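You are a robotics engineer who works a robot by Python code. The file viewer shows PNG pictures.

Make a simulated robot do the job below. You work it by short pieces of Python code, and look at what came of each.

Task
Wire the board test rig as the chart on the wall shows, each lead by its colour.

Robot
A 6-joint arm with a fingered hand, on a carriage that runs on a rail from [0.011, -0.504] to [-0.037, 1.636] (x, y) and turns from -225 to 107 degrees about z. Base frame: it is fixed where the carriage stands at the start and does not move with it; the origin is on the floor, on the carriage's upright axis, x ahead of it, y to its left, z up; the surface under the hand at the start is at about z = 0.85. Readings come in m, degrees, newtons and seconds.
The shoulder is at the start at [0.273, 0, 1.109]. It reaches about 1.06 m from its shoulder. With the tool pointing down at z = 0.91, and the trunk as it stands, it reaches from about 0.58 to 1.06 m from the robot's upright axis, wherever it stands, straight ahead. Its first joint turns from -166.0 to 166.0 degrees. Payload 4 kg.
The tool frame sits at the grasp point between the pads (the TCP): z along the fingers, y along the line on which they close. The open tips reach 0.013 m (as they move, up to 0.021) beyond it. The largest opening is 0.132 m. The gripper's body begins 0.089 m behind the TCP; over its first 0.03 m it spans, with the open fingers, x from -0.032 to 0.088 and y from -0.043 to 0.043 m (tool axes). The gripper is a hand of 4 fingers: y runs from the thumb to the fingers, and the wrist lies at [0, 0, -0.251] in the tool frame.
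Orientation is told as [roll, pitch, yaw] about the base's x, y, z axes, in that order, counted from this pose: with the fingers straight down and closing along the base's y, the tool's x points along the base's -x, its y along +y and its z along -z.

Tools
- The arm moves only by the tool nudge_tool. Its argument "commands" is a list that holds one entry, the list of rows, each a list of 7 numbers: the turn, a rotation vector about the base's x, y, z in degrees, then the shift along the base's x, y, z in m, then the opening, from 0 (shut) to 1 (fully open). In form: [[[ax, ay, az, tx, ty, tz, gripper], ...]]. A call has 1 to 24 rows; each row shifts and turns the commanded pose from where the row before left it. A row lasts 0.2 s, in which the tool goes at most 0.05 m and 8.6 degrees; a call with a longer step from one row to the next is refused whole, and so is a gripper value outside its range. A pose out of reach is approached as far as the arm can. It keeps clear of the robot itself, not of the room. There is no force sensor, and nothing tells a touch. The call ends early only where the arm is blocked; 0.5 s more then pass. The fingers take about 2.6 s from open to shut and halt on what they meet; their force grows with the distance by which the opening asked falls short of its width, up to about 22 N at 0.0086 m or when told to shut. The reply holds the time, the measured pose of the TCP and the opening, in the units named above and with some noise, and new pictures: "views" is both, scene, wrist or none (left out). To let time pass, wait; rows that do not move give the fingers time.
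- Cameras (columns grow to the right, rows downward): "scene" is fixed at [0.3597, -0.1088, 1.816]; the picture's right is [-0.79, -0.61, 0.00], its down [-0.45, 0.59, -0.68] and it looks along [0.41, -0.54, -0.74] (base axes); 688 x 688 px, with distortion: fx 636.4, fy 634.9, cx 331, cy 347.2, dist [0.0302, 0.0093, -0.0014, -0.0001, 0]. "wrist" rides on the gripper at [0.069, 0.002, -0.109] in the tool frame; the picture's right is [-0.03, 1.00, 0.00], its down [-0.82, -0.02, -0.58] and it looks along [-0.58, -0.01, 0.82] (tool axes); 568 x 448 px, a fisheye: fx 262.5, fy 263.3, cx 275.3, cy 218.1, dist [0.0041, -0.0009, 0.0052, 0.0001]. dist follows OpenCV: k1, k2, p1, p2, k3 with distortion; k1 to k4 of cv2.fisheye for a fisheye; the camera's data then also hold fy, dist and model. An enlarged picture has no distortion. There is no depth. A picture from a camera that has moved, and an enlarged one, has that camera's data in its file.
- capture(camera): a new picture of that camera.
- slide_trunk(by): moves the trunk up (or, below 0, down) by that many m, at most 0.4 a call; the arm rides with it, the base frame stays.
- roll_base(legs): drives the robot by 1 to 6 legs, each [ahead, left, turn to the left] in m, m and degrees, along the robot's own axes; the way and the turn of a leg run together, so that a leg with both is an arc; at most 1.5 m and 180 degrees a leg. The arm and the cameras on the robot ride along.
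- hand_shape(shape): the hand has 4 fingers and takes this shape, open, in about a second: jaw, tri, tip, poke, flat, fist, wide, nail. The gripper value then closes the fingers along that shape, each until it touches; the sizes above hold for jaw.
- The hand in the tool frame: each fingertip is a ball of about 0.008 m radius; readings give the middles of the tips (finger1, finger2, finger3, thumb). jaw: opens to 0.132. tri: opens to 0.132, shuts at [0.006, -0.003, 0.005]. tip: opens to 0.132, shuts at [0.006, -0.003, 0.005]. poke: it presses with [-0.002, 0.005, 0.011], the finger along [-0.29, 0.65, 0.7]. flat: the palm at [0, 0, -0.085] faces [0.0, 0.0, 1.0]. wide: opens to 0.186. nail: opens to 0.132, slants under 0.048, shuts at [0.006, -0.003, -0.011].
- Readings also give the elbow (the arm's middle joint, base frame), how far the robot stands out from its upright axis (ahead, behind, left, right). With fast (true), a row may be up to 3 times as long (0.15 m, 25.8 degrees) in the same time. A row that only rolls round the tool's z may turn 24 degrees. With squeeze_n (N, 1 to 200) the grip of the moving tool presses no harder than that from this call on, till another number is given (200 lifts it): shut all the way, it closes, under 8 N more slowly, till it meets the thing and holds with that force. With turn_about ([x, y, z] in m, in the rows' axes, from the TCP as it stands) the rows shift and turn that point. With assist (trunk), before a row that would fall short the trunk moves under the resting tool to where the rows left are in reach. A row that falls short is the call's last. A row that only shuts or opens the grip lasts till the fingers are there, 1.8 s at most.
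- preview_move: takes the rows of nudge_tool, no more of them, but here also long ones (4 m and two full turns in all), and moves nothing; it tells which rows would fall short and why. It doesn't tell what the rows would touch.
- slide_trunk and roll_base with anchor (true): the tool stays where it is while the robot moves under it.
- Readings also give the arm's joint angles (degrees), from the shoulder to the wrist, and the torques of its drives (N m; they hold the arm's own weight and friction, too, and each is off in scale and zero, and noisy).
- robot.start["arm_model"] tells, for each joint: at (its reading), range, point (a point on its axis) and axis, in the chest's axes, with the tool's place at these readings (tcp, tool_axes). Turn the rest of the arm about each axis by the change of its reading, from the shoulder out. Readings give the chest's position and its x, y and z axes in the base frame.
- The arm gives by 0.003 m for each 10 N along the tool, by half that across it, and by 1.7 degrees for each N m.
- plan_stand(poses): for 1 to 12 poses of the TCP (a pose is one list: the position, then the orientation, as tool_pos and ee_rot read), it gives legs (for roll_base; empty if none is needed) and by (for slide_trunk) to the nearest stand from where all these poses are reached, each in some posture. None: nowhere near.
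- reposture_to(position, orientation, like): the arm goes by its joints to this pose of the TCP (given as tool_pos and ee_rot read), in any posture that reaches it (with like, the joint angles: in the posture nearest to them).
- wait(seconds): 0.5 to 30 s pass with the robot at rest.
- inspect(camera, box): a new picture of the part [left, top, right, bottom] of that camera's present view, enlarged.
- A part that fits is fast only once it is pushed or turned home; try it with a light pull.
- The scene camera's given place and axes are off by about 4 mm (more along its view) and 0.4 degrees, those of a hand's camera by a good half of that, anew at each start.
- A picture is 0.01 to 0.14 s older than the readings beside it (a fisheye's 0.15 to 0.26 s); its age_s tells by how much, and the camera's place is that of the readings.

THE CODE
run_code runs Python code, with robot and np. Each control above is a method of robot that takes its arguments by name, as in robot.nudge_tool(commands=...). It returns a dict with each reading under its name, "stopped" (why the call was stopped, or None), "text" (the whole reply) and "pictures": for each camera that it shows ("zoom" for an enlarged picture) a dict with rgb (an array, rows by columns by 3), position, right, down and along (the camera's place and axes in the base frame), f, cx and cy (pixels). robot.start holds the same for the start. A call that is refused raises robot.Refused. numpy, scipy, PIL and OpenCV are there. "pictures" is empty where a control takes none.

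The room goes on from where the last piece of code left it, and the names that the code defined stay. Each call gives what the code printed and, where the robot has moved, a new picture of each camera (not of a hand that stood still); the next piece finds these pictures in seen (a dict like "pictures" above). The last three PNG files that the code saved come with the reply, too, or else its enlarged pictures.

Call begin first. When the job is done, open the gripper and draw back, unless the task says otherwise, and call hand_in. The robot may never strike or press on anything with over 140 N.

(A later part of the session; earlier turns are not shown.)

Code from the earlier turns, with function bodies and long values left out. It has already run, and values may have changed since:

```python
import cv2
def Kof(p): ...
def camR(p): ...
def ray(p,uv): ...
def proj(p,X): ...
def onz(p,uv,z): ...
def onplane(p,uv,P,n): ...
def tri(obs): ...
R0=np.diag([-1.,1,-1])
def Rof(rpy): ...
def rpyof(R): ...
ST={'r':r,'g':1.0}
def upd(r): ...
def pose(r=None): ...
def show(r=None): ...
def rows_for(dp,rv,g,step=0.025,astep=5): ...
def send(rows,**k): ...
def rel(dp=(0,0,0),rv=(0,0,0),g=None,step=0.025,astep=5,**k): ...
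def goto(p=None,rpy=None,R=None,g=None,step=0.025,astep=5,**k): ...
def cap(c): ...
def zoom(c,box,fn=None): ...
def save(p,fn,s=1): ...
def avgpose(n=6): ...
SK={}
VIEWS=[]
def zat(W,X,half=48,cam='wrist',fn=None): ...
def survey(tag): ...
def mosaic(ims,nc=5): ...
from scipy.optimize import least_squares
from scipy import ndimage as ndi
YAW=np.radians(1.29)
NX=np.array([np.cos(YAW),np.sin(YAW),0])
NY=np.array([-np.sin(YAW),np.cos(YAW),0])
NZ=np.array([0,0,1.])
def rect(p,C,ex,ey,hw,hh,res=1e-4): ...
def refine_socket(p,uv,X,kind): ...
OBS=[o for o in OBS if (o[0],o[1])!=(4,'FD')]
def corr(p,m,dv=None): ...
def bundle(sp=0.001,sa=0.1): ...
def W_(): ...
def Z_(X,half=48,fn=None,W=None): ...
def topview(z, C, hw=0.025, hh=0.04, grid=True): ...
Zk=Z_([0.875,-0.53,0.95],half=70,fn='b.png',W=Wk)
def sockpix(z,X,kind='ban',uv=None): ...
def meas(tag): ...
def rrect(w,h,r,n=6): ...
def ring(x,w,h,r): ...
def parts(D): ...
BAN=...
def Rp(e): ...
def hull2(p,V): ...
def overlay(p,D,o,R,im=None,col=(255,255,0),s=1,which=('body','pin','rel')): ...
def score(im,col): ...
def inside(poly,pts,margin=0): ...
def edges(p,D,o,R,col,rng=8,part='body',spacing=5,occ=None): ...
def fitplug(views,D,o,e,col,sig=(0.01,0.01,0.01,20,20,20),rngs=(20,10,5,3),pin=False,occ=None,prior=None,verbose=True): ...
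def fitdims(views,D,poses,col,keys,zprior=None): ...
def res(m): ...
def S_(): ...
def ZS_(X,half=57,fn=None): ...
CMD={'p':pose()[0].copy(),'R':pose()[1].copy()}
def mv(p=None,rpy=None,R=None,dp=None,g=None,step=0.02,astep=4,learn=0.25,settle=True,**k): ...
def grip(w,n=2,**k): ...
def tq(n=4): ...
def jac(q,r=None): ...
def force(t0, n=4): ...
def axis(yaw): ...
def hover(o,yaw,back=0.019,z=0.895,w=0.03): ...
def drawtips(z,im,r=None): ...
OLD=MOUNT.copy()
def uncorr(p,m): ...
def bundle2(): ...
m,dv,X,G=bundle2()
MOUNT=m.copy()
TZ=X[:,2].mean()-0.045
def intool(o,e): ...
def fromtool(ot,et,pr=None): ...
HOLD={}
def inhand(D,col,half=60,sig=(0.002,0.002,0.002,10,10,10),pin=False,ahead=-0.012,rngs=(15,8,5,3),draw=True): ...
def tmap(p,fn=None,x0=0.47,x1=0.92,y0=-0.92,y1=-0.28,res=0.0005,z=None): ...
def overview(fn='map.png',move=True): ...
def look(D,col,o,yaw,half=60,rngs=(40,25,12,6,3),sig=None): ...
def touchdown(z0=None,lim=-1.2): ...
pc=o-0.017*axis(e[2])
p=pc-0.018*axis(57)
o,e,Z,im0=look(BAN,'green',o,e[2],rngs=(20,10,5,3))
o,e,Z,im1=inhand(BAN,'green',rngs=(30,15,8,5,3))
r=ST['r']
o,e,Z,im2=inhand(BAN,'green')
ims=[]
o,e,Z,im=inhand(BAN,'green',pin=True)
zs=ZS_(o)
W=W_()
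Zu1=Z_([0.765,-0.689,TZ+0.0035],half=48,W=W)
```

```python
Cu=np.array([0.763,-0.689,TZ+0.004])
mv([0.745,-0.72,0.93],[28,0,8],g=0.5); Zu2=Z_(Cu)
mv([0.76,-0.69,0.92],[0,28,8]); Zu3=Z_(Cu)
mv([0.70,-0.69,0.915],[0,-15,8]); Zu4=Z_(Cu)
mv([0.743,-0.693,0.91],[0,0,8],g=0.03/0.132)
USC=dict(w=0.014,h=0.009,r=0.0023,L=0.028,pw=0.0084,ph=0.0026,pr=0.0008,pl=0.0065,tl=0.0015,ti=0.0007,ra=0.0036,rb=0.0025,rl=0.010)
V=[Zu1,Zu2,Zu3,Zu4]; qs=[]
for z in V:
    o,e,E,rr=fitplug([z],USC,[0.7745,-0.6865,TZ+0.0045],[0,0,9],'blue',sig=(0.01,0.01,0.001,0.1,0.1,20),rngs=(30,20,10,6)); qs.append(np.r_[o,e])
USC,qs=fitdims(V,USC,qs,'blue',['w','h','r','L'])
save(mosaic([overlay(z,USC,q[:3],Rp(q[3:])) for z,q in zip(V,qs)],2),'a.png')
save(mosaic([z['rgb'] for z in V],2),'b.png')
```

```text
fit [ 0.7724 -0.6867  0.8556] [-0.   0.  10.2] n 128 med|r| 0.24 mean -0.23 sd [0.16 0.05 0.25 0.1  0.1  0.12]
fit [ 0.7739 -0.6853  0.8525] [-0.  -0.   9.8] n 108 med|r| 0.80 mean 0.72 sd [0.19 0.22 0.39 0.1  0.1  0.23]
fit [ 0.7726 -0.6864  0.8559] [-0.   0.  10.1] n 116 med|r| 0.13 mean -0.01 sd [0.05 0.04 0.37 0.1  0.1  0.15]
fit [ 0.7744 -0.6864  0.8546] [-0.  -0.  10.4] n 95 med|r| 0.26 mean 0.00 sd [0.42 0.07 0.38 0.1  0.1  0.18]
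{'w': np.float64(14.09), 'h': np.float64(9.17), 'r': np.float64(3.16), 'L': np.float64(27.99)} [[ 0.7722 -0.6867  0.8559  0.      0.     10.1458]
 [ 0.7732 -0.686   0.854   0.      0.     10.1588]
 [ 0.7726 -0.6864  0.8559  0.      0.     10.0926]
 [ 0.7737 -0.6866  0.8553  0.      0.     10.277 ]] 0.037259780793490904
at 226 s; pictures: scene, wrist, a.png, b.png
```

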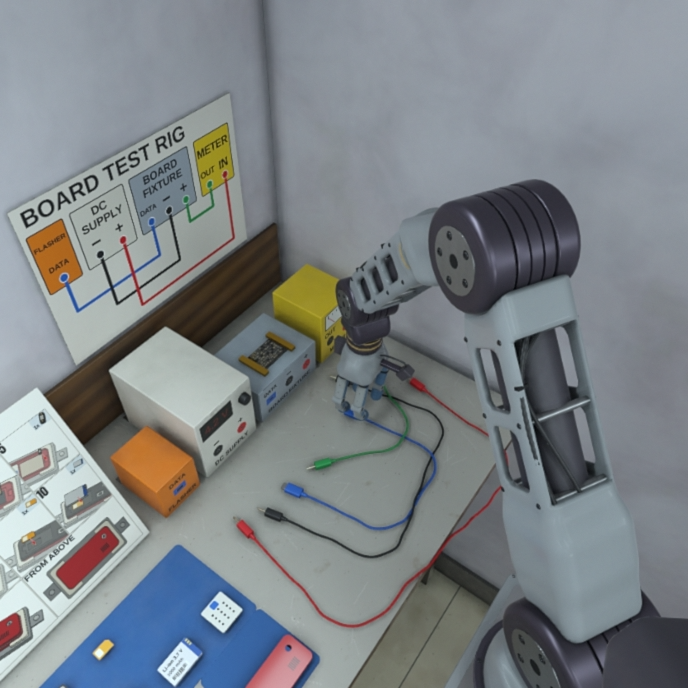

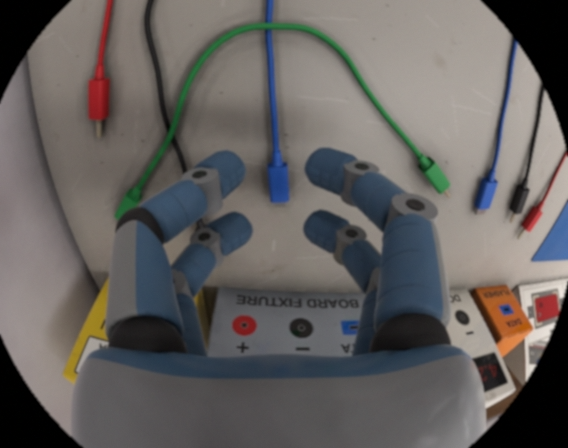

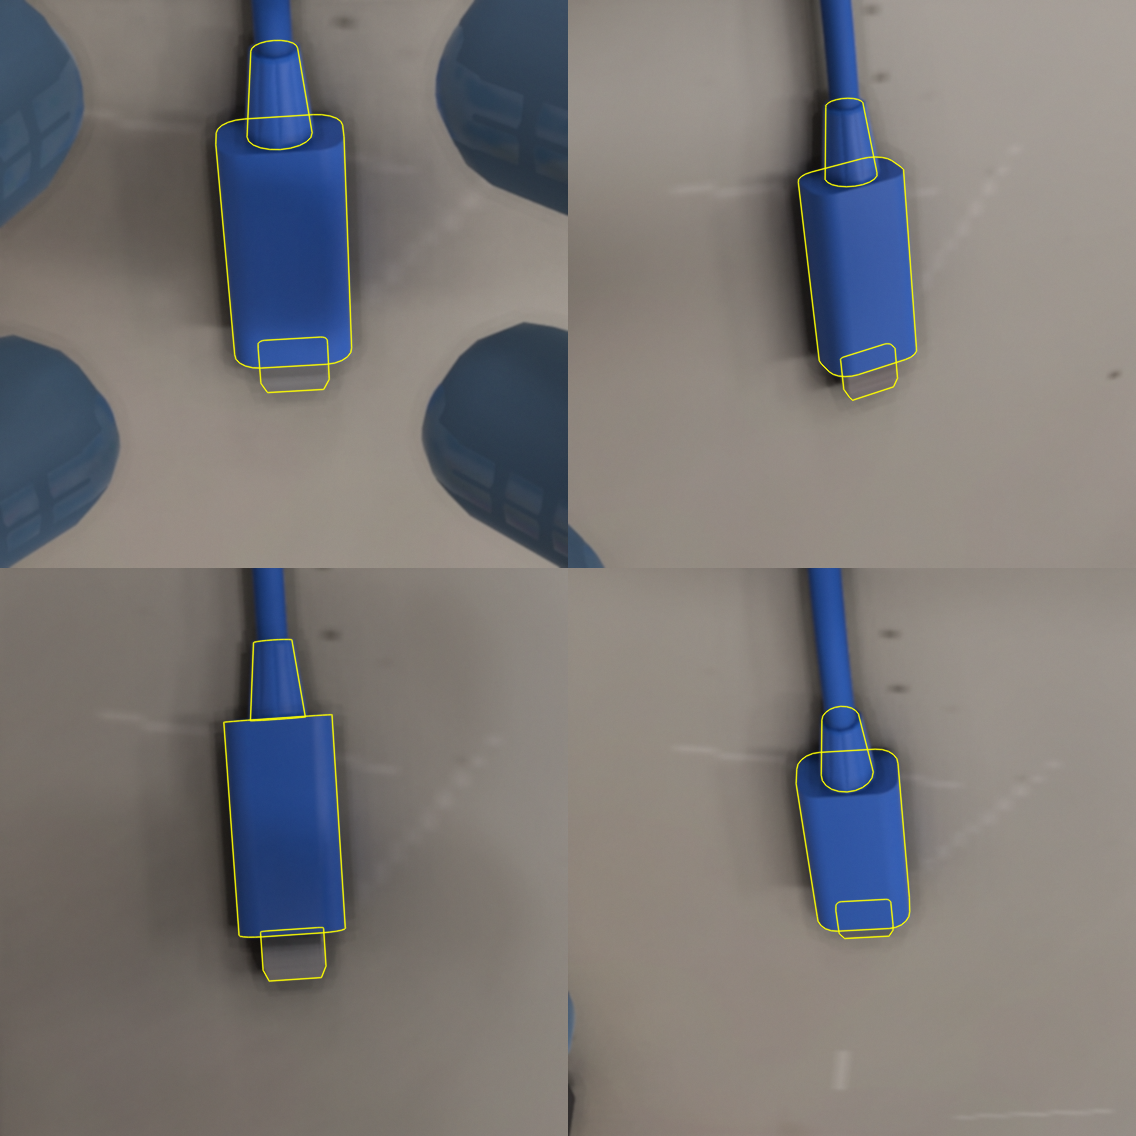

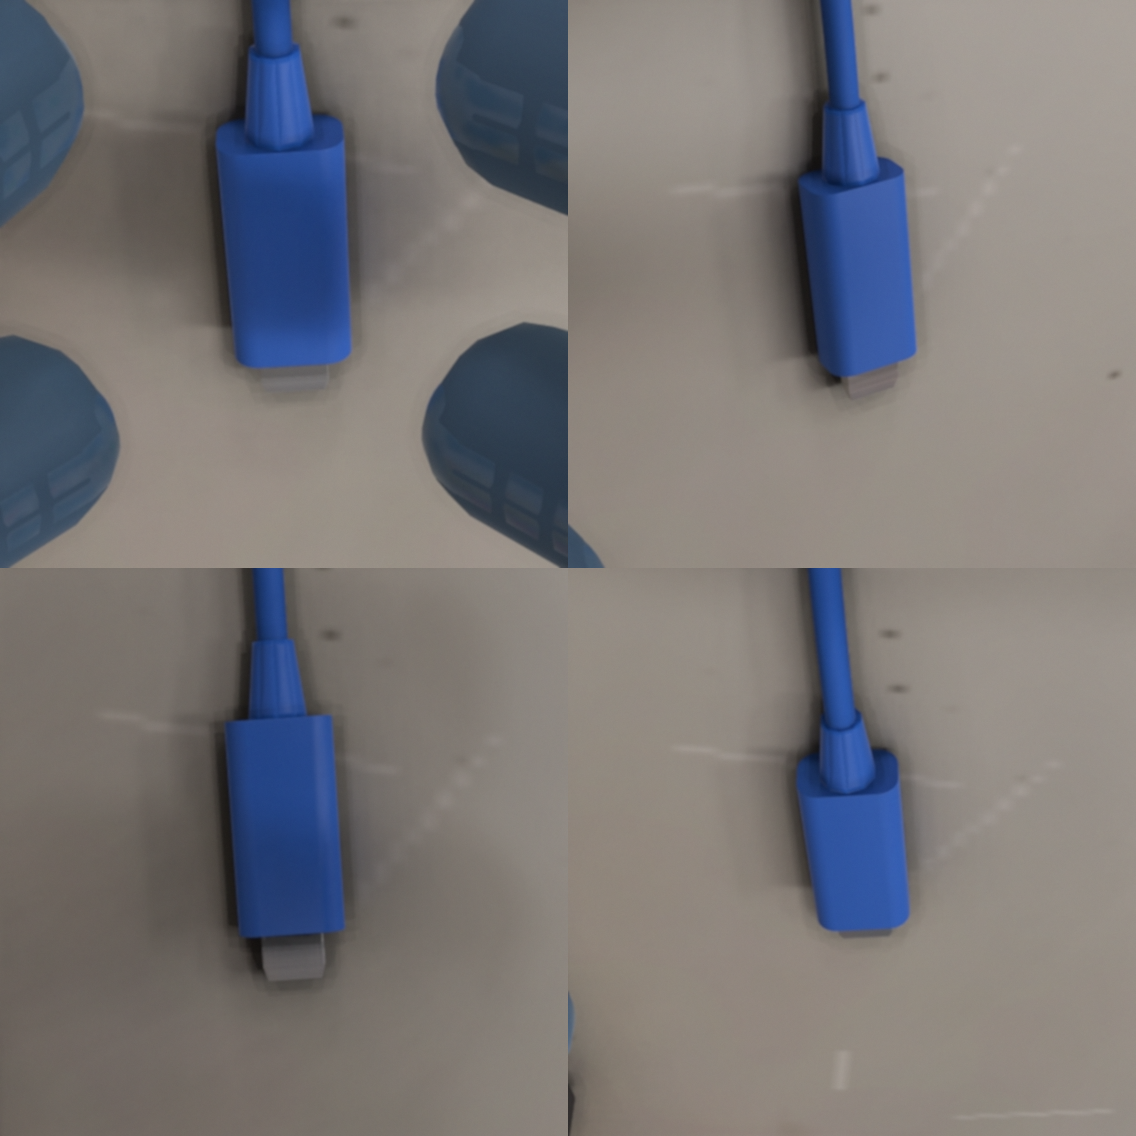

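```python
USC.update(tl=0.0022,ti=0.0007)
hover([0.7728,-0.6866,0],10.1,back=0.015,z=0.88)
o,e,Z,im0=look(USC,'blue',[0.7728,-0.6866],10.1,rngs=(20,10,5,3)); ot,et=intool(o,e); print(ot,et)
p,R=pose(); d=R@(ot-np.array([-0.033,0,0])); d[2]=0; mv(dp=d)
t0=touchdown(lim=-4)
o,e,Z,im0=look(USC,'blue',o,e[2],rngs=(20,10,5,3)); HOLD['o'],HOLD['e']=intool(o,e); print(HOLD)
r=grip(0.0065,3); print(r['grip_width'],r['fingertips'])
o,e,Z,im1=inhand(USC,'blue',rngs=(20,10,5,3))
mv(dp=[0,0,0.012],step=0.004); r=ST['r']; print(r['grip_width'],r['fingertips'])
o,e,Z,im2=inhand(USC,'blue')
save(np.hstack([im0,im1,im2]),'a.png'); save(Z['rgb'],'b.png',2)
```

```text
fit [ 0.7726 -0.6867  0.8552] [ 0.2  0.5 10.2] n 100 med|r| 0.22 mean 0.02 sd [0.24 0.07 0.3  1.33 0.67 0.17]
[-0.0335 -0.0001  0.0243] [0.1134 0.4371 0.1105]
touch at 0.8617 [0.7393, -0.6923, 0.8657] [-0.3  0.6 -4.9]
fit [ 0.7738 -0.6859  0.8546] [ 0.2  0.4 10.1] n 105 med|r| 0.21 mean 0.01 sd [0.24 0.06 0.25 1.16 0.57 0.15]
{'o': array([-0.0351,  0.0003,  0.0111]), 'e': array([0.2229, 0.4955, 0.0094])}
0.0083 [[0.0174, 0.0115, 0.0049], [-0.0182, 0.0111, 0.0046], [-0.0182, -0.0123, 0.0057], [0.0195, -0.0119, 0.0051]]
in hand [-33.9  -1.    9.5] [-0.3  0.6  0.2] world [ 0.7732 -0.686   0.8552] [-0.1  0.4 10.3] n 71 res 0.19
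0.0064 [[0.0183, 0.0112, 0.0059], [-0.0175, 0.0118, 0.0063], [-0.0173, -0.0116, 0.0063], [0.0188, -0.0105, 0.0055]]
in hand [-33.3   0.4  10.2] [ 0.4 -1.9 -0.1] world [ 0.7731 -0.684   0.8637] [ 0.5 -1.8 10. ] n 74 res 0.14
at 245 s; pictures: scene, wrist, a.png, b.png
```

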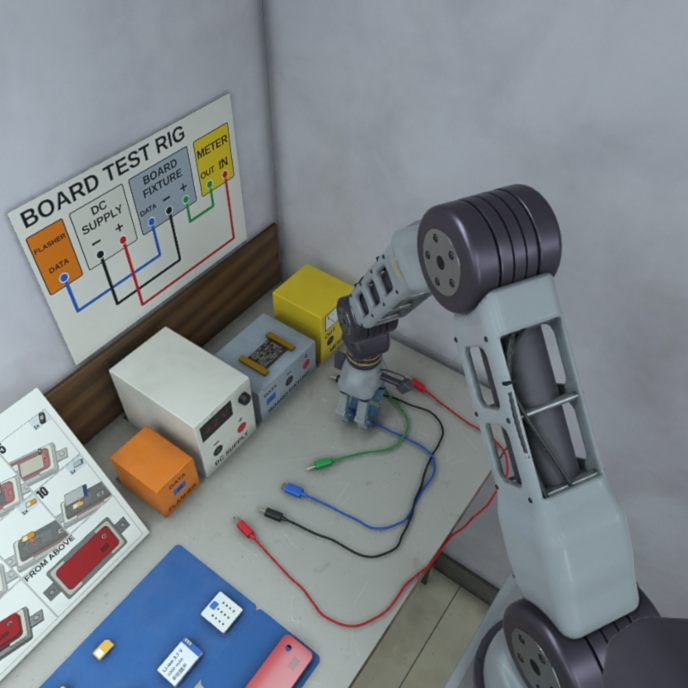

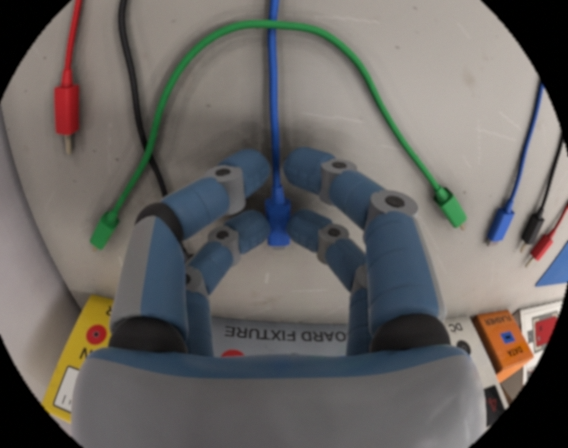

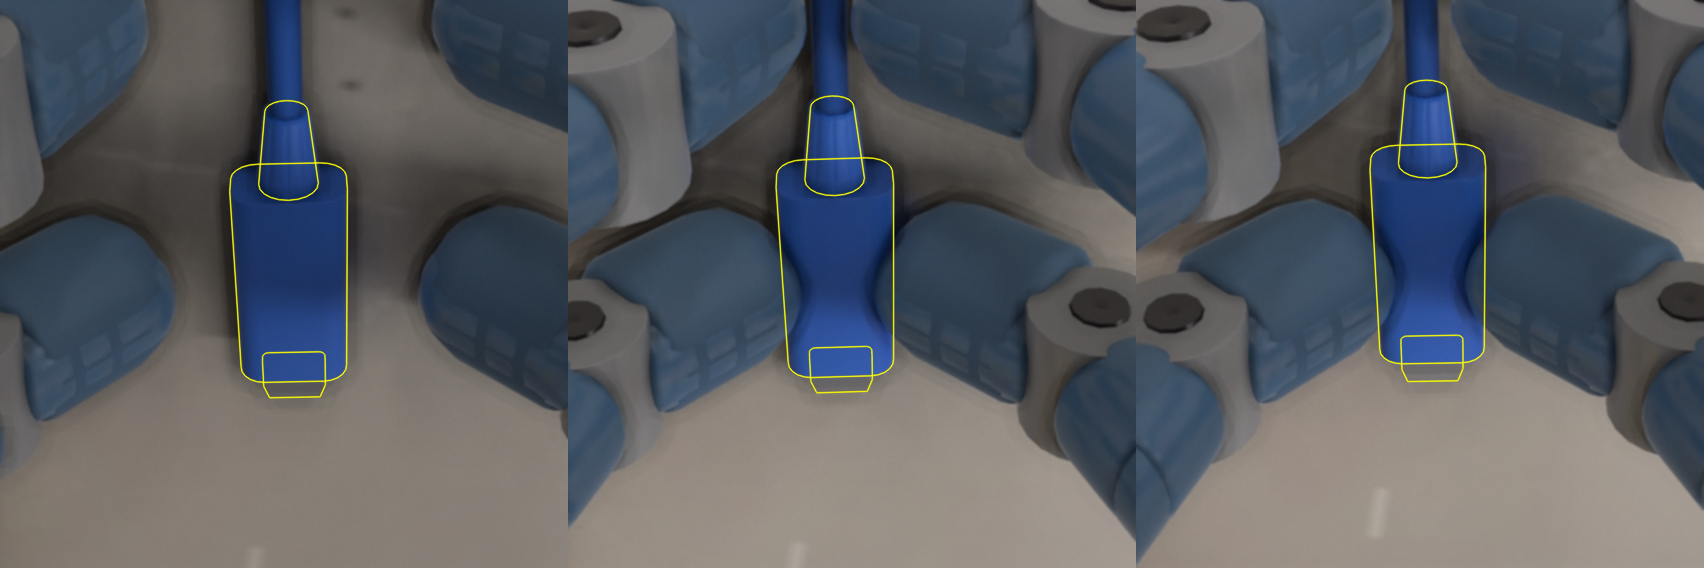

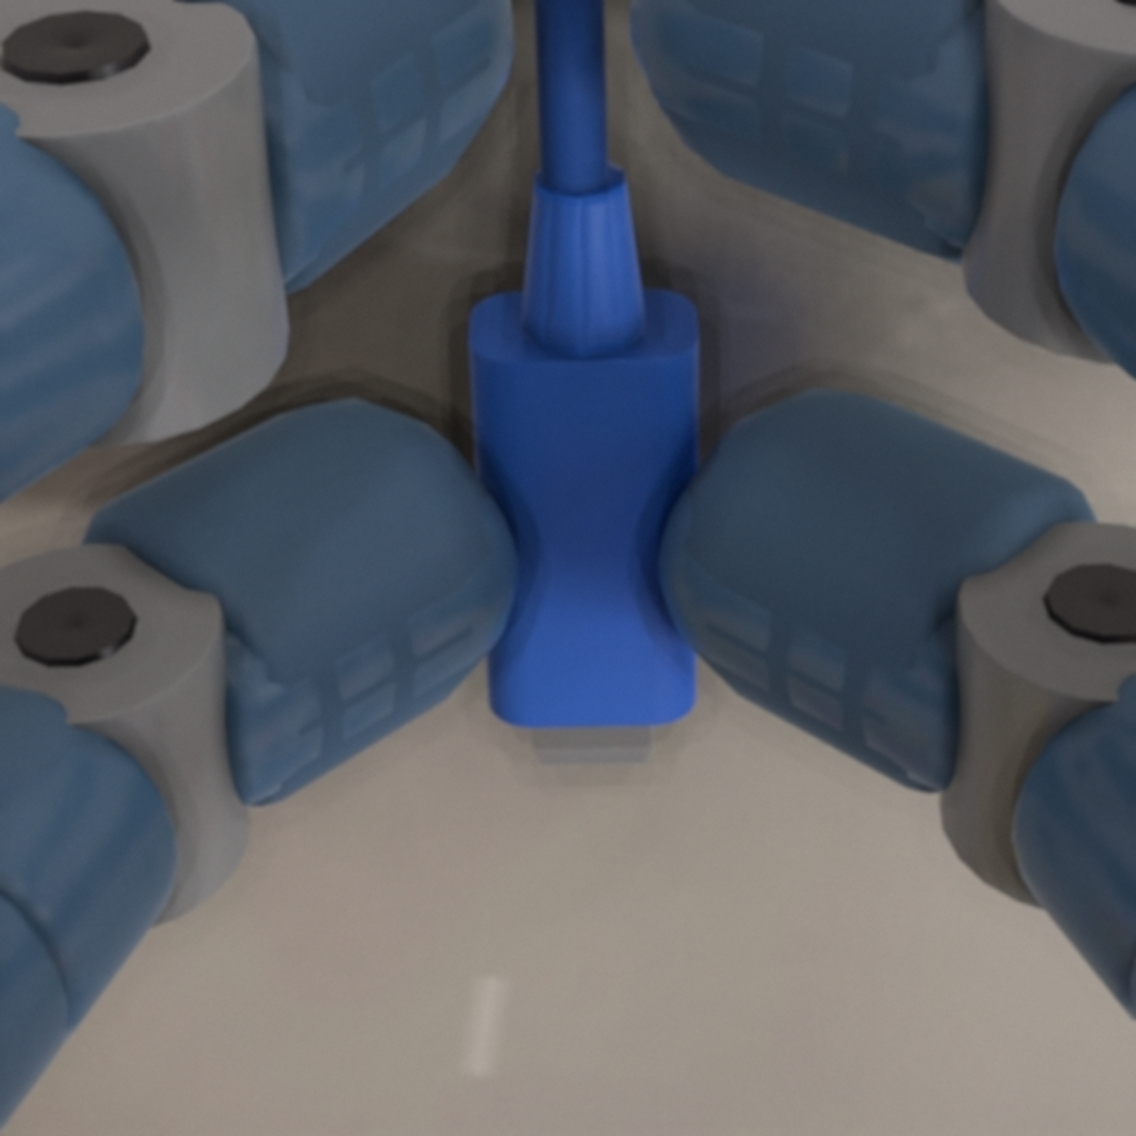

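```python
TPL={}
for n,vi in dict(FL=1,SM=2,SP=2,FD=3,FM=4,FP=4,MO=5,MI=5).items():
    z=corr(VIEWS[vi]['Z'][n],MOUNT,dv[vi]); u=[o_[3] for o_ in OBS if o_[0]==vi and o_[1]==n][0]
    C=onplane(z,u,SK[n],NX); im=rect(z,C,-NY,-NZ,0.024,0.04)
    valid=ndi.binary_erosion(im.sum(2)>0,iterations=15)
    f=cv2.GaussianBlur(im.astype(np.float32),(0,0),1.5); gx=cv2.Sobel(f,-1,1,0)/8; gy=cv2.Sobel(f,-1,0,1)/8
    k=np.argmax(gx**2+gy**2,2)[...,None]; GX=np.take_along_axis(gx,k,2)[...,0];GY=np.take_along_axis(gy,k,2)[...,0]
    can=cv2.Canny((GX*8).astype(np.int16),(GY*8).astype(np.int16),30,50,L2gradient=True)>0
    h,w=can.shape; yy,xx=np.mgrid[:h,:w]; a=(xx-w//2)*1e-4; b=-(yy-h//2)*1e-4
    can&=valid&(b<0.031)&(abs(a)<0.021)&~((abs(a)<(0.009 if n in('FL','FD') else 0.005))&(abs(b)<0.005))
    ys,xs=np.nonzero(can); sel=np.random.default_rng(0).permutation(len(ys))[:700]; ys,xs=ys[sel],xs[sel]
    N=np.c_[GX[ys,xs],GY[ys,xs]]; N/=np.linalg.norm(N,axis=1)[:,None]
    t=np.arange(-7,7.1,1); S=(np.c_[xs,ys][:,None,:]+t[None,:,None]*N[:,None,:]).astype(np.float32)
    prof=cv2.remap(cv2.GaussianBlur(im.astype(np.float32),(0,0),1.0),S[...,0],S[...,1],cv2.INTER_LINEAR)
    TPL[n]=dict(im=im,P=SK[n]-NY*a[ys,xs][:,None]+NZ*b[ys,xs][:,None],N=-NY*N[:,:1]-NZ*N[:,1:],prof=prof)
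def shifted(z,d):
    q=dict(z); q['position']=np.array(z['position'])+d; return q
def locate(z,n,rngs=(30,12,5),verbose=True):
    T=TPL[n]; d=np.zeros(3); f=cv2.GaussianBlur(z['rgb'].astype(np.float32),(0,0),0.7)
    tp=T['prof']-T['prof'].mean(1,keepdims=True); tn=np.sqrt((tp**2).sum((1,2))); tcol=T['prof'].mean(1); tcol=tcol/tcol.sum(1,keepdims=True)
    for it,rng in enumerate(rngs):
        q=shifted(z,d); t=np.arange(-rng-7,rng+7.1,1)*1e-4
        G=T['P'][:,None,:]+t[None,:,None]*T['N'][:,None,:]; uv=proj(q,G.reshape(-1,3)).reshape(len(G),len(t),2).astype(np.float32)
        pr=cv2.remap(f,uv[...,0],uv[...,1],cv2.INTER_LINEAR)
        win=np.lib.stride_tricks.sliding_window_view(pr,15,axis=1).transpose(0,1,3,2); mu=win.mean(2,keepdims=True); wc=win-mu
        wn=np.sqrt((wc**2).sum((2,3)))+1e-6; ncc=(wc*tp[:,None]).sum((2,3))/wn/tn[:,None]
        cc=mu[:,:,0]/(mu[:,:,0].sum(2,keepdims=True)+1e-6); ncc=np.where((wn/tn[:,None]>0.35)&(abs(cc-tcol[:,None]).max(2)<0.06),ncc,0)
        i=ncc.argmax(1); k=np.arange(len(i)); ok=(ncc[k,i]>0.96)&(i>0)&(i<2*rng); i=np.clip(i,1,2*rng-1)
        a,b,c=ncc[k,i-1],ncc[k,i],ncc[k,i+1]; ok&=(a>0)&(c>0); s=(i-rng+0.5*(a-c)/np.minimum(a-2*b+c,-1e-6))*1e-4
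        Q=(T['P']+s[:,None]*T['N'])[ok]; N=T['N'][ok]; P=T['P'][ok]; dirs=Q-q['position']
        def res_(x):
            o=np.array(z['position'])+x; Xp=o+dirs*((SK[n]-o)@NX/(dirs@NX))[:,None]; r=((Xp-P)*N).sum(1)/1e-4
            c=max(rng/6,0.7); return np.r_[np.sign(r)*c*np.sqrt(np.log1p((r/c)**2)),x/0.001]
        sol=least_squares(res_,d,x_scale=1e-3); d=sol.x
    sd=np.sqrt(np.diag(np.linalg.inv(sol.jac.T@sol.jac)))
    if verbose: print('  face fix mm',(d*1e3).round(2),'n',ok.sum(),'res %.2f'%np.median(abs(sol.fun)),'sd',(sd*1e3).round(2))
    return d,P
def align(n,D,col,half=55,pin=False,sig=(0.001,0.001,0.001,4,4,4),rngs=(15,8,5,3),verbose=True):
    # returns tip offset from socket in (along, left, up) and plug angles relative to the socket
    o,e=fromtool(HOLD['o'],HOLD['e']); W=W_(); Z=Z_(o+Rp(e)[:,0]*0.002,half=half,W=W)
    o,e,E,rr=fitplug([Z],D,o,e,col,sig=sig,pin=pin,rngs=rngs,verbose=False); HOLD['o'],HOLD['e']=intool(o,e)
    Zs=Z_(SK[n]+[0,0,0.008],half=half,W=W); d,P=locate(Zs,n,verbose=verbose)
    tip=o+d+Rp(e)[:,0]*D['pl']; v=tip-SK[n]; off=np.array([v@NX,v@NY,v[2]]); ang=e-[0,0,np.degrees(YAW)]
    if verbose: print('  in hand',(HOLD['o']*1e3).round(1),HOLD['e'].round(1),'n',len(rr),'res %.2f'%np.median(abs(rr)),'| tip off (along,left,up) mm',(off*1e3).round(2),'ang',ang.round(1))
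    im=overlay(Z,D,o,Rp(e))
    for u in proj(shifted(Z,d),P): cv2.circle(im,tuple(np.round(u).astype(int)),0,(0,255,255),-1)
    HOLD['Z']=Z;HOLD['d']=d;HOLD['w']=(o+d,e)
    return off,ang,im
def handfor(n,D,gap,ang=(0,0,0),off=(0,0)):
    Rw=Rp(np.array(ang)+[0,0,np.degrees(YAW)]); Rh=Rw@Rp(HOLD['e']).T@R0
    tip=SK[n]-gap*NX+off[0]*NY+off[1]*NZ; o=tip-Rw[:,0]*D['pl']
    return o-Rh@HOLD['o'],Rh
save(np.hstack([cv2.resize(TPL[n]['im'],None,fx=.4,fy=.4) for n in TPL]),'b.png')
mv(dp=[0,0,0.012],step=0.006)
mv([0.765,-0.645,0.897],[0,0,15],step=0.008)
o,e,Z,im1=inhand(USC,'blue')
p,R=handfor('FD',USC,0.02); mv(p,R=R,step=0.008); show()
off,ang,im2=align('FD',USC,'blue')
save(np.hstack([im1,im2]),'a.png')
```

```text
Traceback (most recent call last):
  File "code22", line 9, in inhand
    o,e,E,rr=fitplug([Z],D,o,e,col,sig=sig,pin=pin,rngs=rngs,verbose=False)
             ~~~~~~~^^^^^^^^^^^^^^^^^^^^^^^^^^^^^^^^^^^^^^^^^^^^^^^^^^^^^^^
  File "code16", line 82, in fitplug
    s=least_squares(full,x,x_scale=np.r_[[1e-3]*3,[1]*3]); x=s.x
  File "code16", line 80, in full
    r=res(x); c=max(rng/6,0.5); r=np.sign(r)*c*np.sqrt(np.log1p((r/c)**2))
  File "code16", line 78, in res
    return np.concatenate(out)
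           ~~~~~~~~~~~~~~^^^^^
ValueError: need at least one array to concatenate
at 250 s; pictures: scene, wrist, b.png
```

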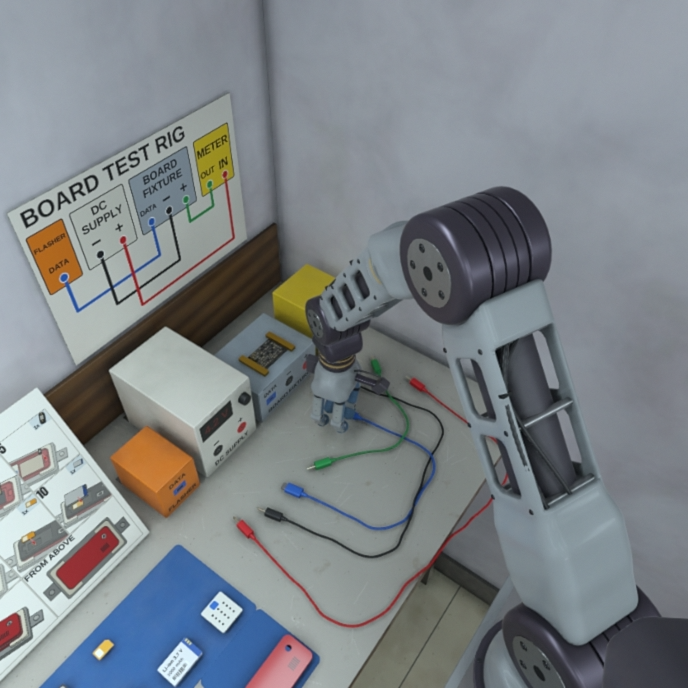

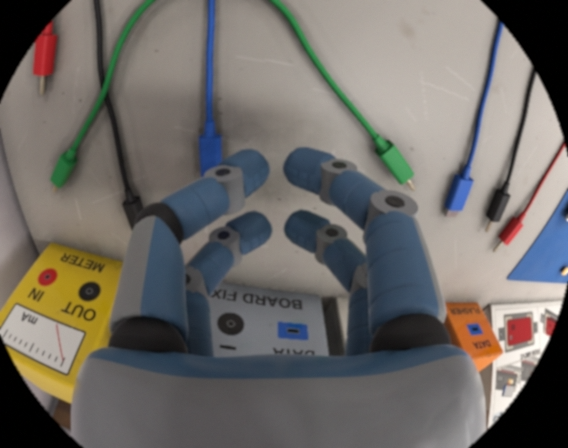

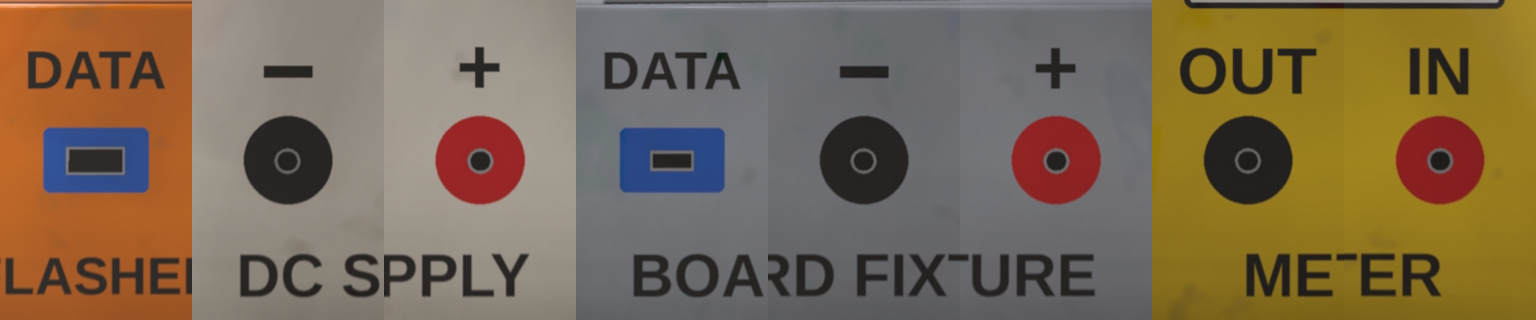

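```python
W=W_(); o=onz(W,(210,172),TZ+0.0045); o_b=onz(W,(211,135),TZ+0.0045); print(o,o_b)
mv([0.74,-0.68,0.93],[0,0,14]); upd(robot.hand_shape(shape='nail')); r=grip(0.026,3); print(r['fingertips'])
hover(o,14,back=0.015,z=0.88,w=0.026)
o,e,Z,im0=look(USC,'blue',o,14); save(im0,'a.png')
```

```text
[ 0.772  -0.6869  0.8553] [ 0.7465 -0.6894  0.8553]
[[0.0178, 0.0214, -0.011], [-0.019, 0.021, -0.0115], [-0.0185, -0.0207, -0.0109], [0.0193, -0.0212, -0.0109]]
fit [ 0.7774 -0.6846  0.8553] [-0.3  0.3  9.4] n 100 med|r| 0.05 mean -0.00 sd [0.29 0.09 0.33 1.24 0.72 0.18]
at 257 s; pictures: scene, wrist, a.png
```

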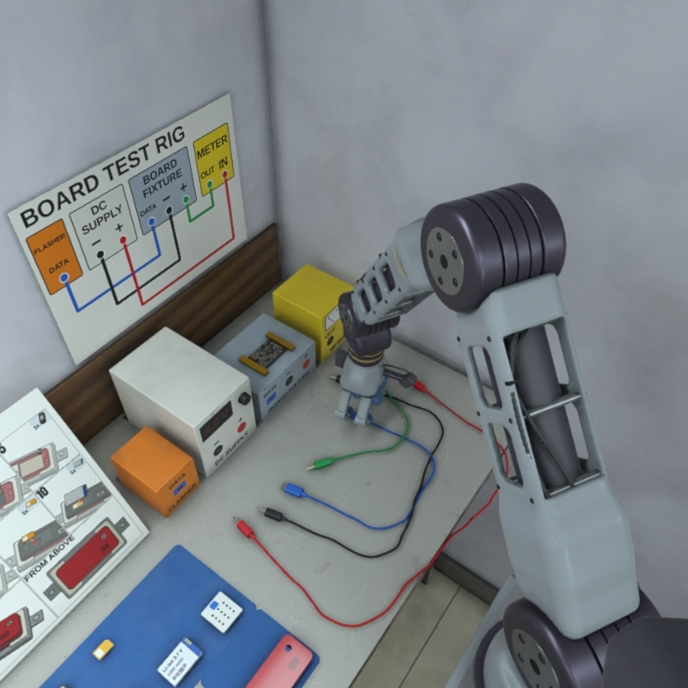

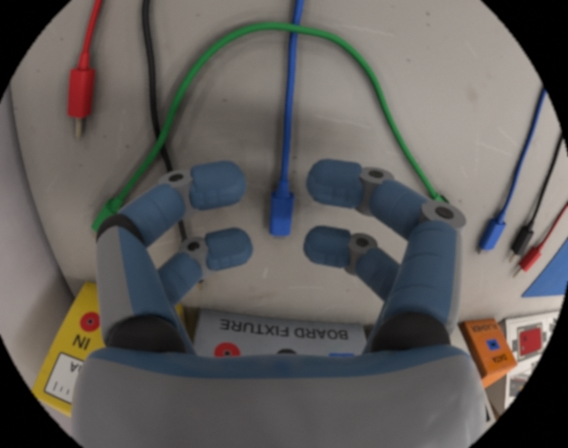

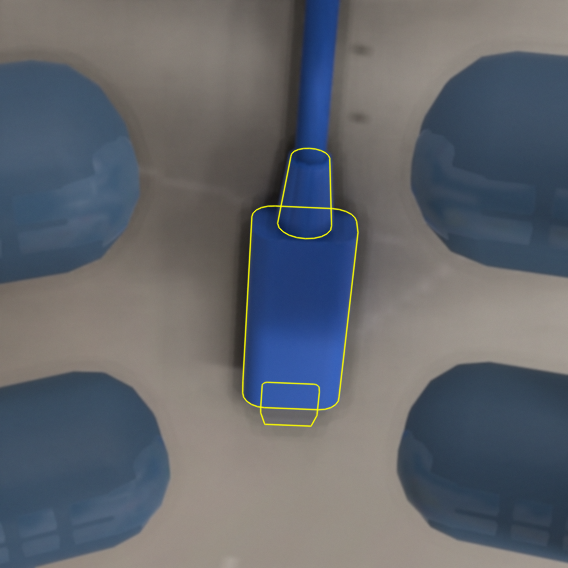

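```python
hover(o,e[2],back=0.016,z=0.862,w=0.026); t0=tq(5)
for i in range(20):
    mv(dp=[0,0,-0.001],learn=0,settle=False); F=force(t0,3); print(CMD['p'][2].round(4),ST['r']['tool_pos'],F.round(1))
    if F[2]<-2.5: break
upd(robot.wait(seconds=0.5)); print(ST['r']['fingertips'])
o,e,Z,im0=look(USC,'blue',o,e[2],rngs=(20,10,5,3)); HOLD['o'],HOLD['e']=intool(o,e); print(HOLD)
save(drawtips(Z,im0),'a.png'); ZS_(o,fn='b.png');
```

```text
0.8611 [0.7438, -0.6925, 0.8627] [-0.1  0.   0.2]
0.8601 [0.7438, -0.6908, 0.8613] [-0.3 -0.1  0.4]
0.8591 [0.743, -0.6903, 0.859] [-0.1  0.  -0.1]
0.8581 [0.7431, -0.6907, 0.8587] [-0.   0.   0.1]
0.8571 [0.743, -0.6907, 0.8588] [0.1 0.1 0.2]
0.8561 [0.7437, -0.6913, 0.8577] [-0.1  0.1  0.2]
0.8551 [0.7446, -0.6907, 0.8559] [-0.2 -0.   0.4]
0.8541 [0.7425, -0.6906, 0.8544] [-0.1 -0.1  0.4]
0.8531 [0.7447, -0.6908, 0.8535] [-0.2  0.   0.1]
0.8521 [0.7439, -0.6902, 0.853] [-0.2  0.1  0.4]
0.8511 [0.7435, -0.6899, 0.8521] [-0.2 -0.   0.4]
0.8501 [0.7443, -0.6914, 0.8497] [-0.2  0.1  0.6]
0.8491 [0.7436, -0.6906, 0.8498] [-0.2  0.1  0.6]
0.8481 [0.7438, -0.6914, 0.8484] [-0.4 -0.1  0.5]
0.8471 [0.744, -0.6895, 0.8468] [-0.2  0.1  0.2]
0.8461 [0.7421, -0.69, 0.8464] [-0.3  0.6 -2.9]
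[[0.0178, 0.0214, -0.011], [-0.019, 0.021, -0.0115], [-0.0185, -0.0207, -0.0109], [0.0183, -0.0209, -0.011]]
fit [ 0.7753 -0.6846  0.855 ] [0.2 0.3 9.2] n 110 med|r| 0.08 mean 0.02 sd [0.22 0.06 0.2  1.   0.47 0.14]
{'o': array([-0.0336, -0.0002, -0.0083]), 'e': array([ 0.2863,  0.3083, -0.4828])}
at 282 s; pictures: scene, wrist, a.png, b.png
```

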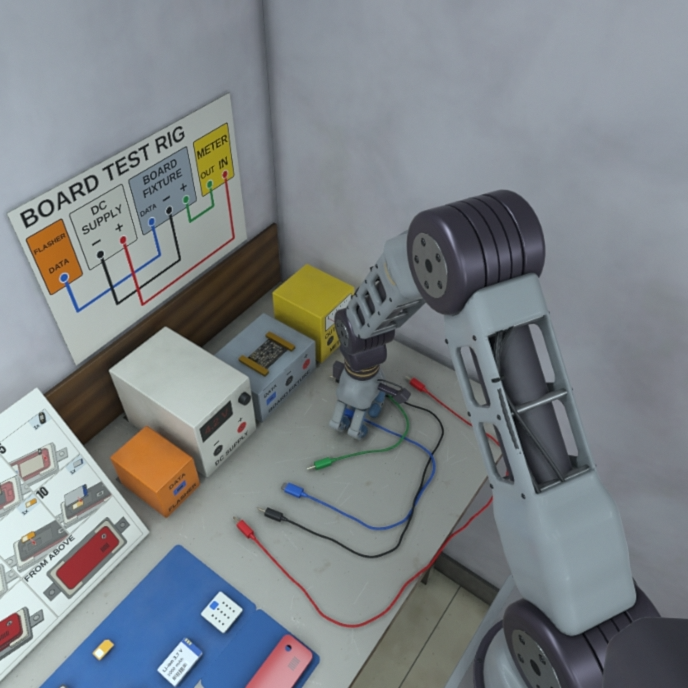

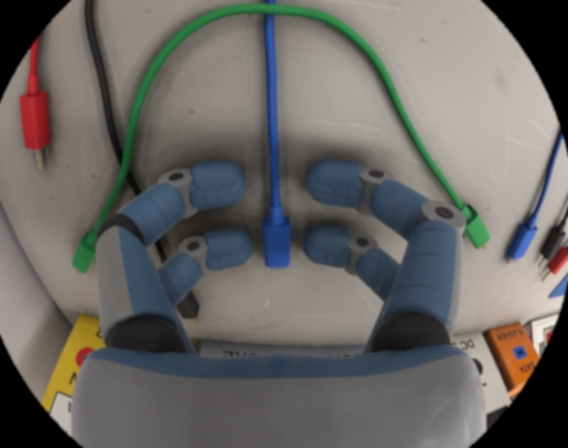

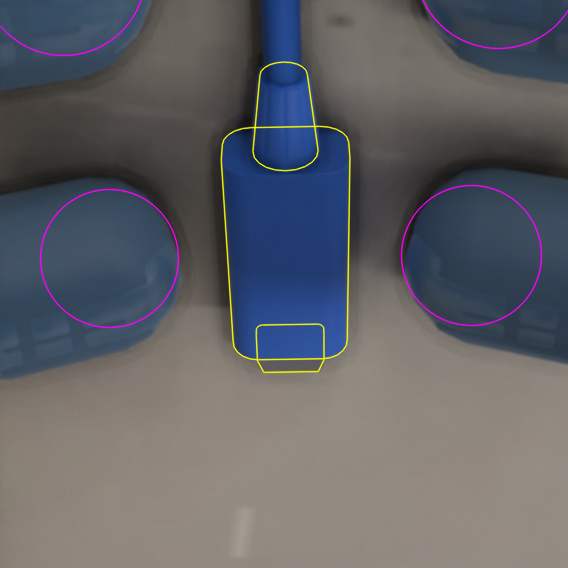

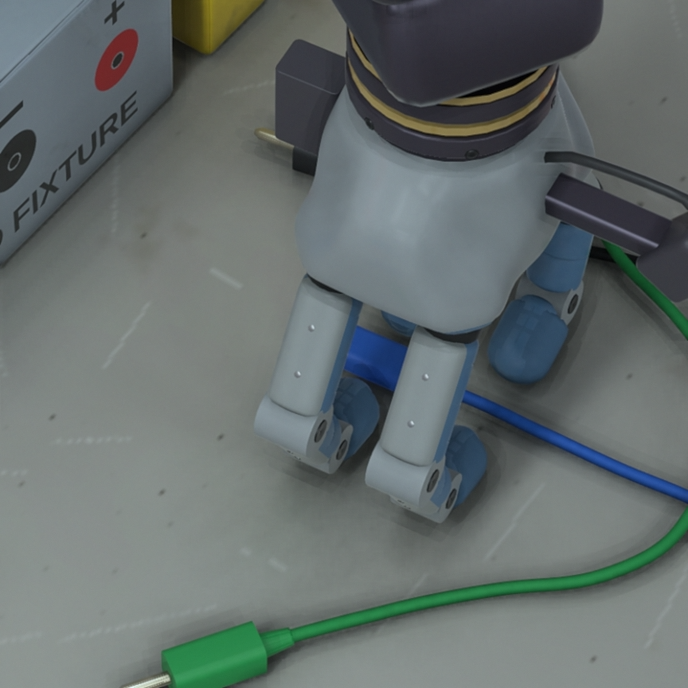

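```python
r=grip(0.0075,3); print(r['grip_width'],r['fingertips'])
o,e,Z,im1=inhand(USC,'blue',rngs=(30,15,8,5,3))
mv(dp=[0,0,0.008],step=0.004); r=ST['r']; print(r['grip_width'],r['fingertips'])
o,e,Z,im2=inhand(USC,'blue')
for i in range(3):
    r=upd(robot.wait(seconds=2)); o,e,Z,im3=inhand(USC,'blue')
print(r['grip_width'],r['fingertips'])
save(np.hstack([im1,im2,im3]),'a.png'); save(Z['rgb'],'b.png',2)
```

```text
0.0072 [[0.0183, 0.0078, -0.0123], [-0.0181, 0.0118, -0.0103], [-0.0183, -0.0131, -0.0098], [0.018, -0.011, -0.0122]]
in hand [-32.7   0.8  -7.2] [0.5 0.3 0.8] world [ 0.7753 -0.6838  0.8551] [ 0.4  0.2 10.4] n 75 res 0.18
0.0086 [[0.0185, 0.0128, -0.0111], [-0.0183, 0.0128, -0.0115], [-0.0185, -0.0126, -0.0109], [0.0179, -0.0119, -0.0113]]
in hand [-31.8  -0.9  -7.4] [ 0.1 -1.8  0.1] world [ 0.7752 -0.6852  0.8618] [-0.  -1.8  9.7] n 78 res 0.20
in hand [-31.7  -1.1  -7.7] [ 0.5 -1.7  0.1] world [ 0.7751 -0.6854  0.862 ] [ 0.4 -1.7  9.7] n 71 res 0.20
in hand [-31.6  -1.1  -7.5] [ 0.5 -1.6  0.1] world [ 0.7751 -0.6854  0.8618] [ 0.4 -1.6  9.7] n 69 res 0.16
in hand [-31.7  -1.1  -7.5] [-0.  -1.4  0. ] world [ 0.7751 -0.6854  0.8618] [-0.1 -1.4  9.6] n 70 res 0.16
0.0084 [[0.0185, 0.0128, -0.0111], [-0.0181, 0.012, -0.0111], [-0.0173, -0.0117, -0.0113], [0.0179, -0.0119, -0.0113]]
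at 292 s; pictures: scene, wrist, a.png, b.png
```

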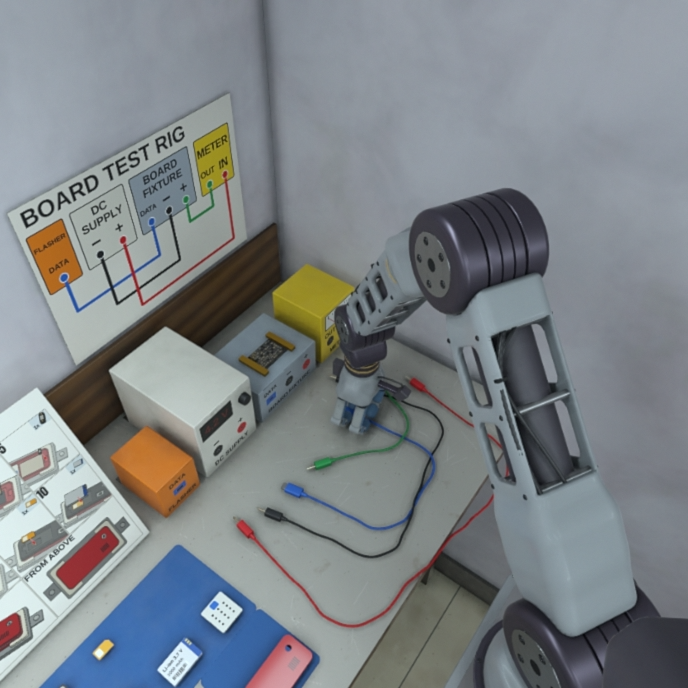

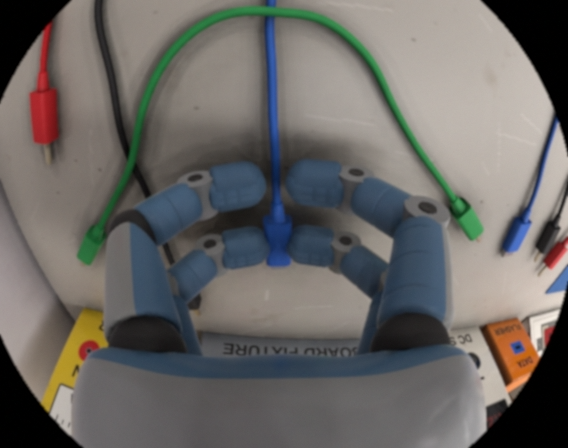

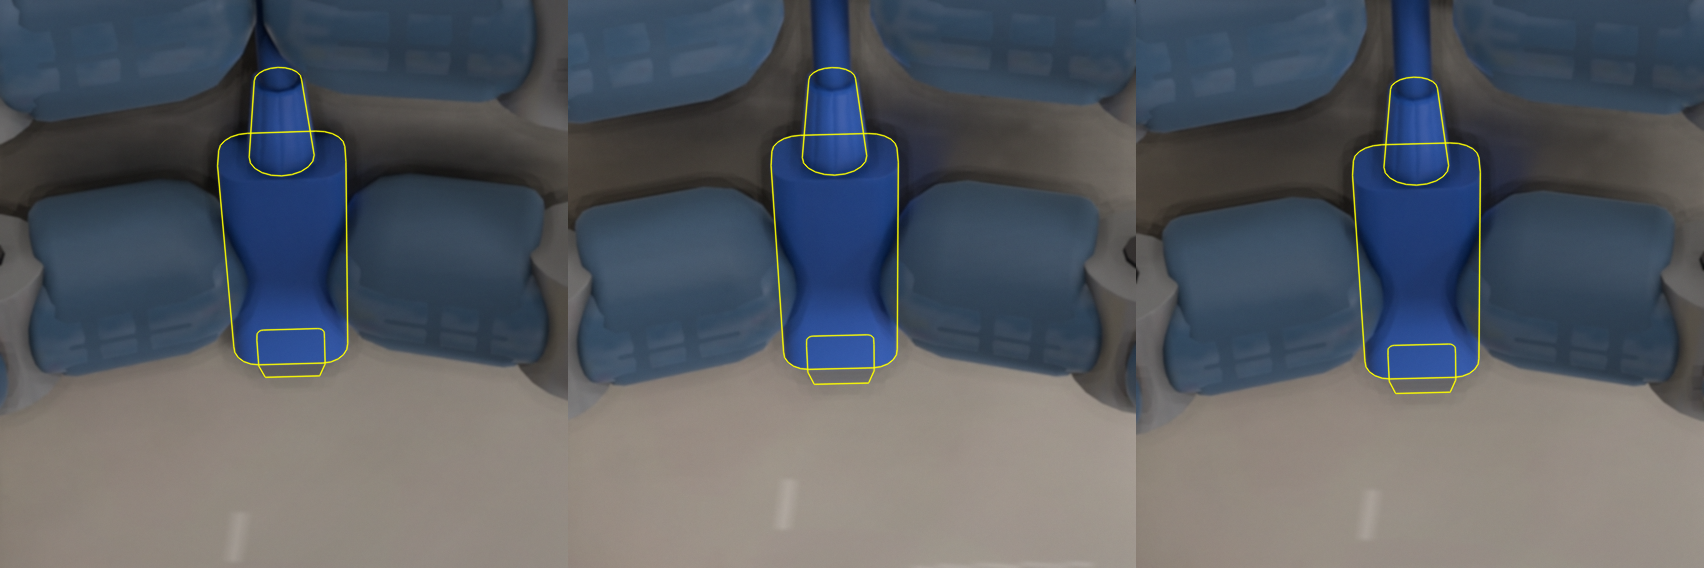

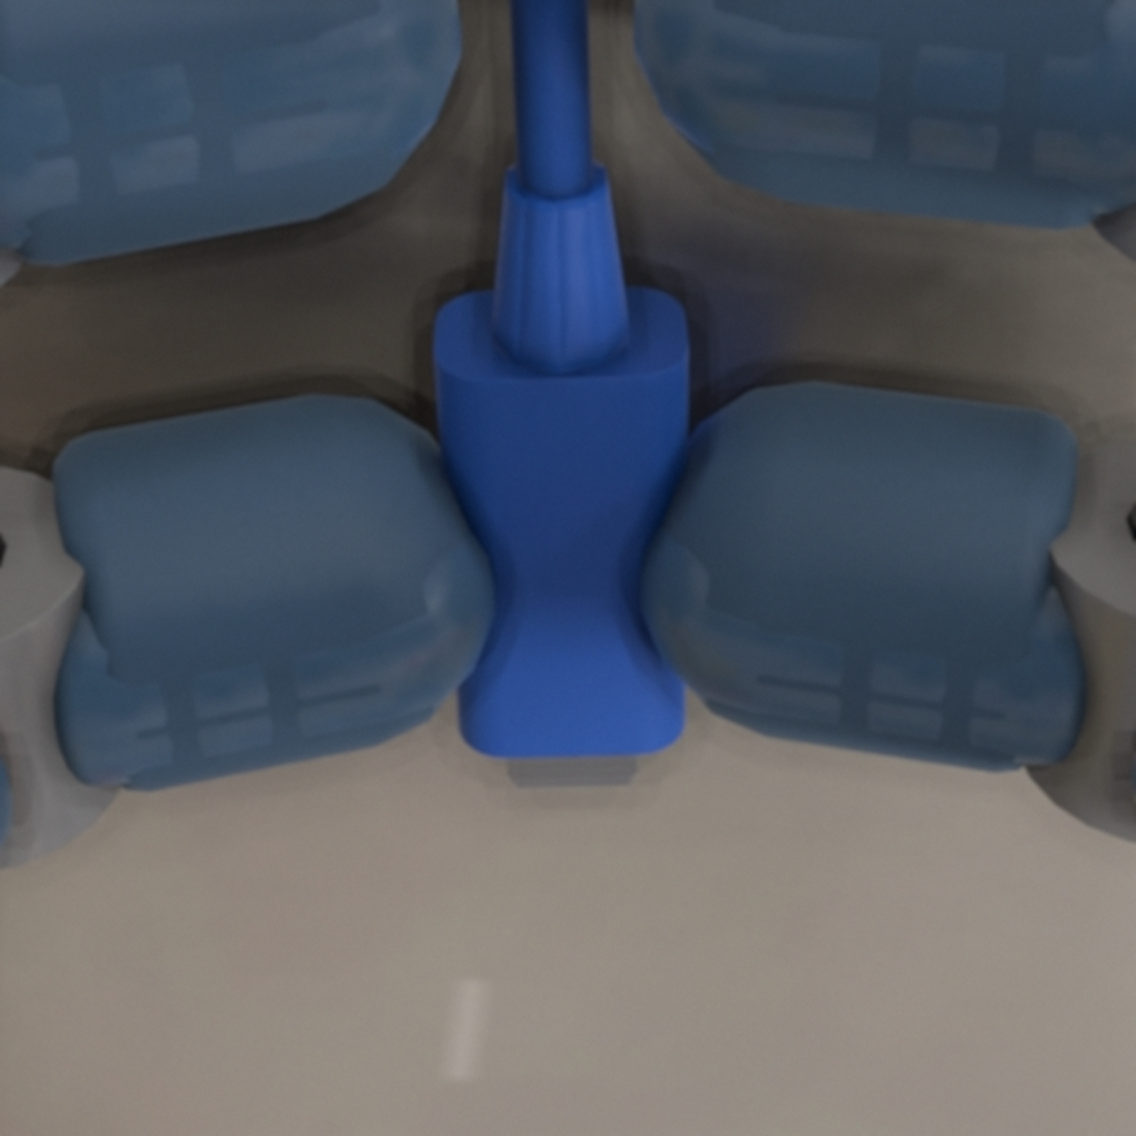

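```python
W=W_(); p,R=pose()
def tl(W,uv,x,pr=None):
    p,R=pr or pose(); return ((onplane(W,uv,p+R[:,0]*x,R[:,0])-p)@R*1e3).round(1)
print('PIP cap',tl(W,(426,207),0.0285),'DIP cap',tl(W,(353,172),0.0275))
for uv in [(447,215),(450,250),(449,300),(446,330),(391,250),(381,300)]: print(uv,tl(W,uv,0.018))
Zk2=corr(uncorr(Zk,OLD),MOUNT)
print('Zk was made with',OLD)
for n,uv in dict(supply_right=(169,300),supply_top=(300,466),knobc=(265,322)).items():
    P=onplane(Zk2,uv,SK['SP'],NX); Q=onplane(Zk2,(290,72),SK['SP'],NX); print(n,'rel SP',(P-Q)@NY,(P-Q)[2],'rel FD',(P-Q+SK['SP']-SK['FD'])@NY)
for uv in [(223,305),(312,305)]:
    P=onplane(Zk2,uv,SK['SP']-0.012*NX,NX); print('knob edge rel FD',(P-Q+SK['SP']-SK['FD'])@NY)
save(W,'a.png',2)
```

```text
PIP cap [ 28.5  49.9 -46.5] DIP cap [ 27.5  30.5 -18.2]
(447, 215) [ 18.   69.5 -36.9]
(450, 250) [ 18.   58.4 -57.5]
(449, 300) [ 18.   46.8 -77.6]
(446, 330) [ 18.   41.3 -86.7]
(391, 250) [ 18.   35.5 -55.2]
(381, 300) [ 18.   26.  -74.3]
Zk was made with [-0.     -0.0008 -0.0008  0.0014  0.0016  0.0034]
supply_right rel SP -0.03464916997315111 0.06817812348719077 rel FD 0.04549259893599735
supply_top rel SP -0.006814037691451054 0.10454637161200298 rel FD 0.07332773121769741
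knobc rel SP -0.012127038009826889 0.07383286500220565 rel FD 0.06801473089932157
knob edge rel FD 0.05812125714122446
knob edge rel FD 0.07795452600536848
at 292 s; pictures: a.png
```

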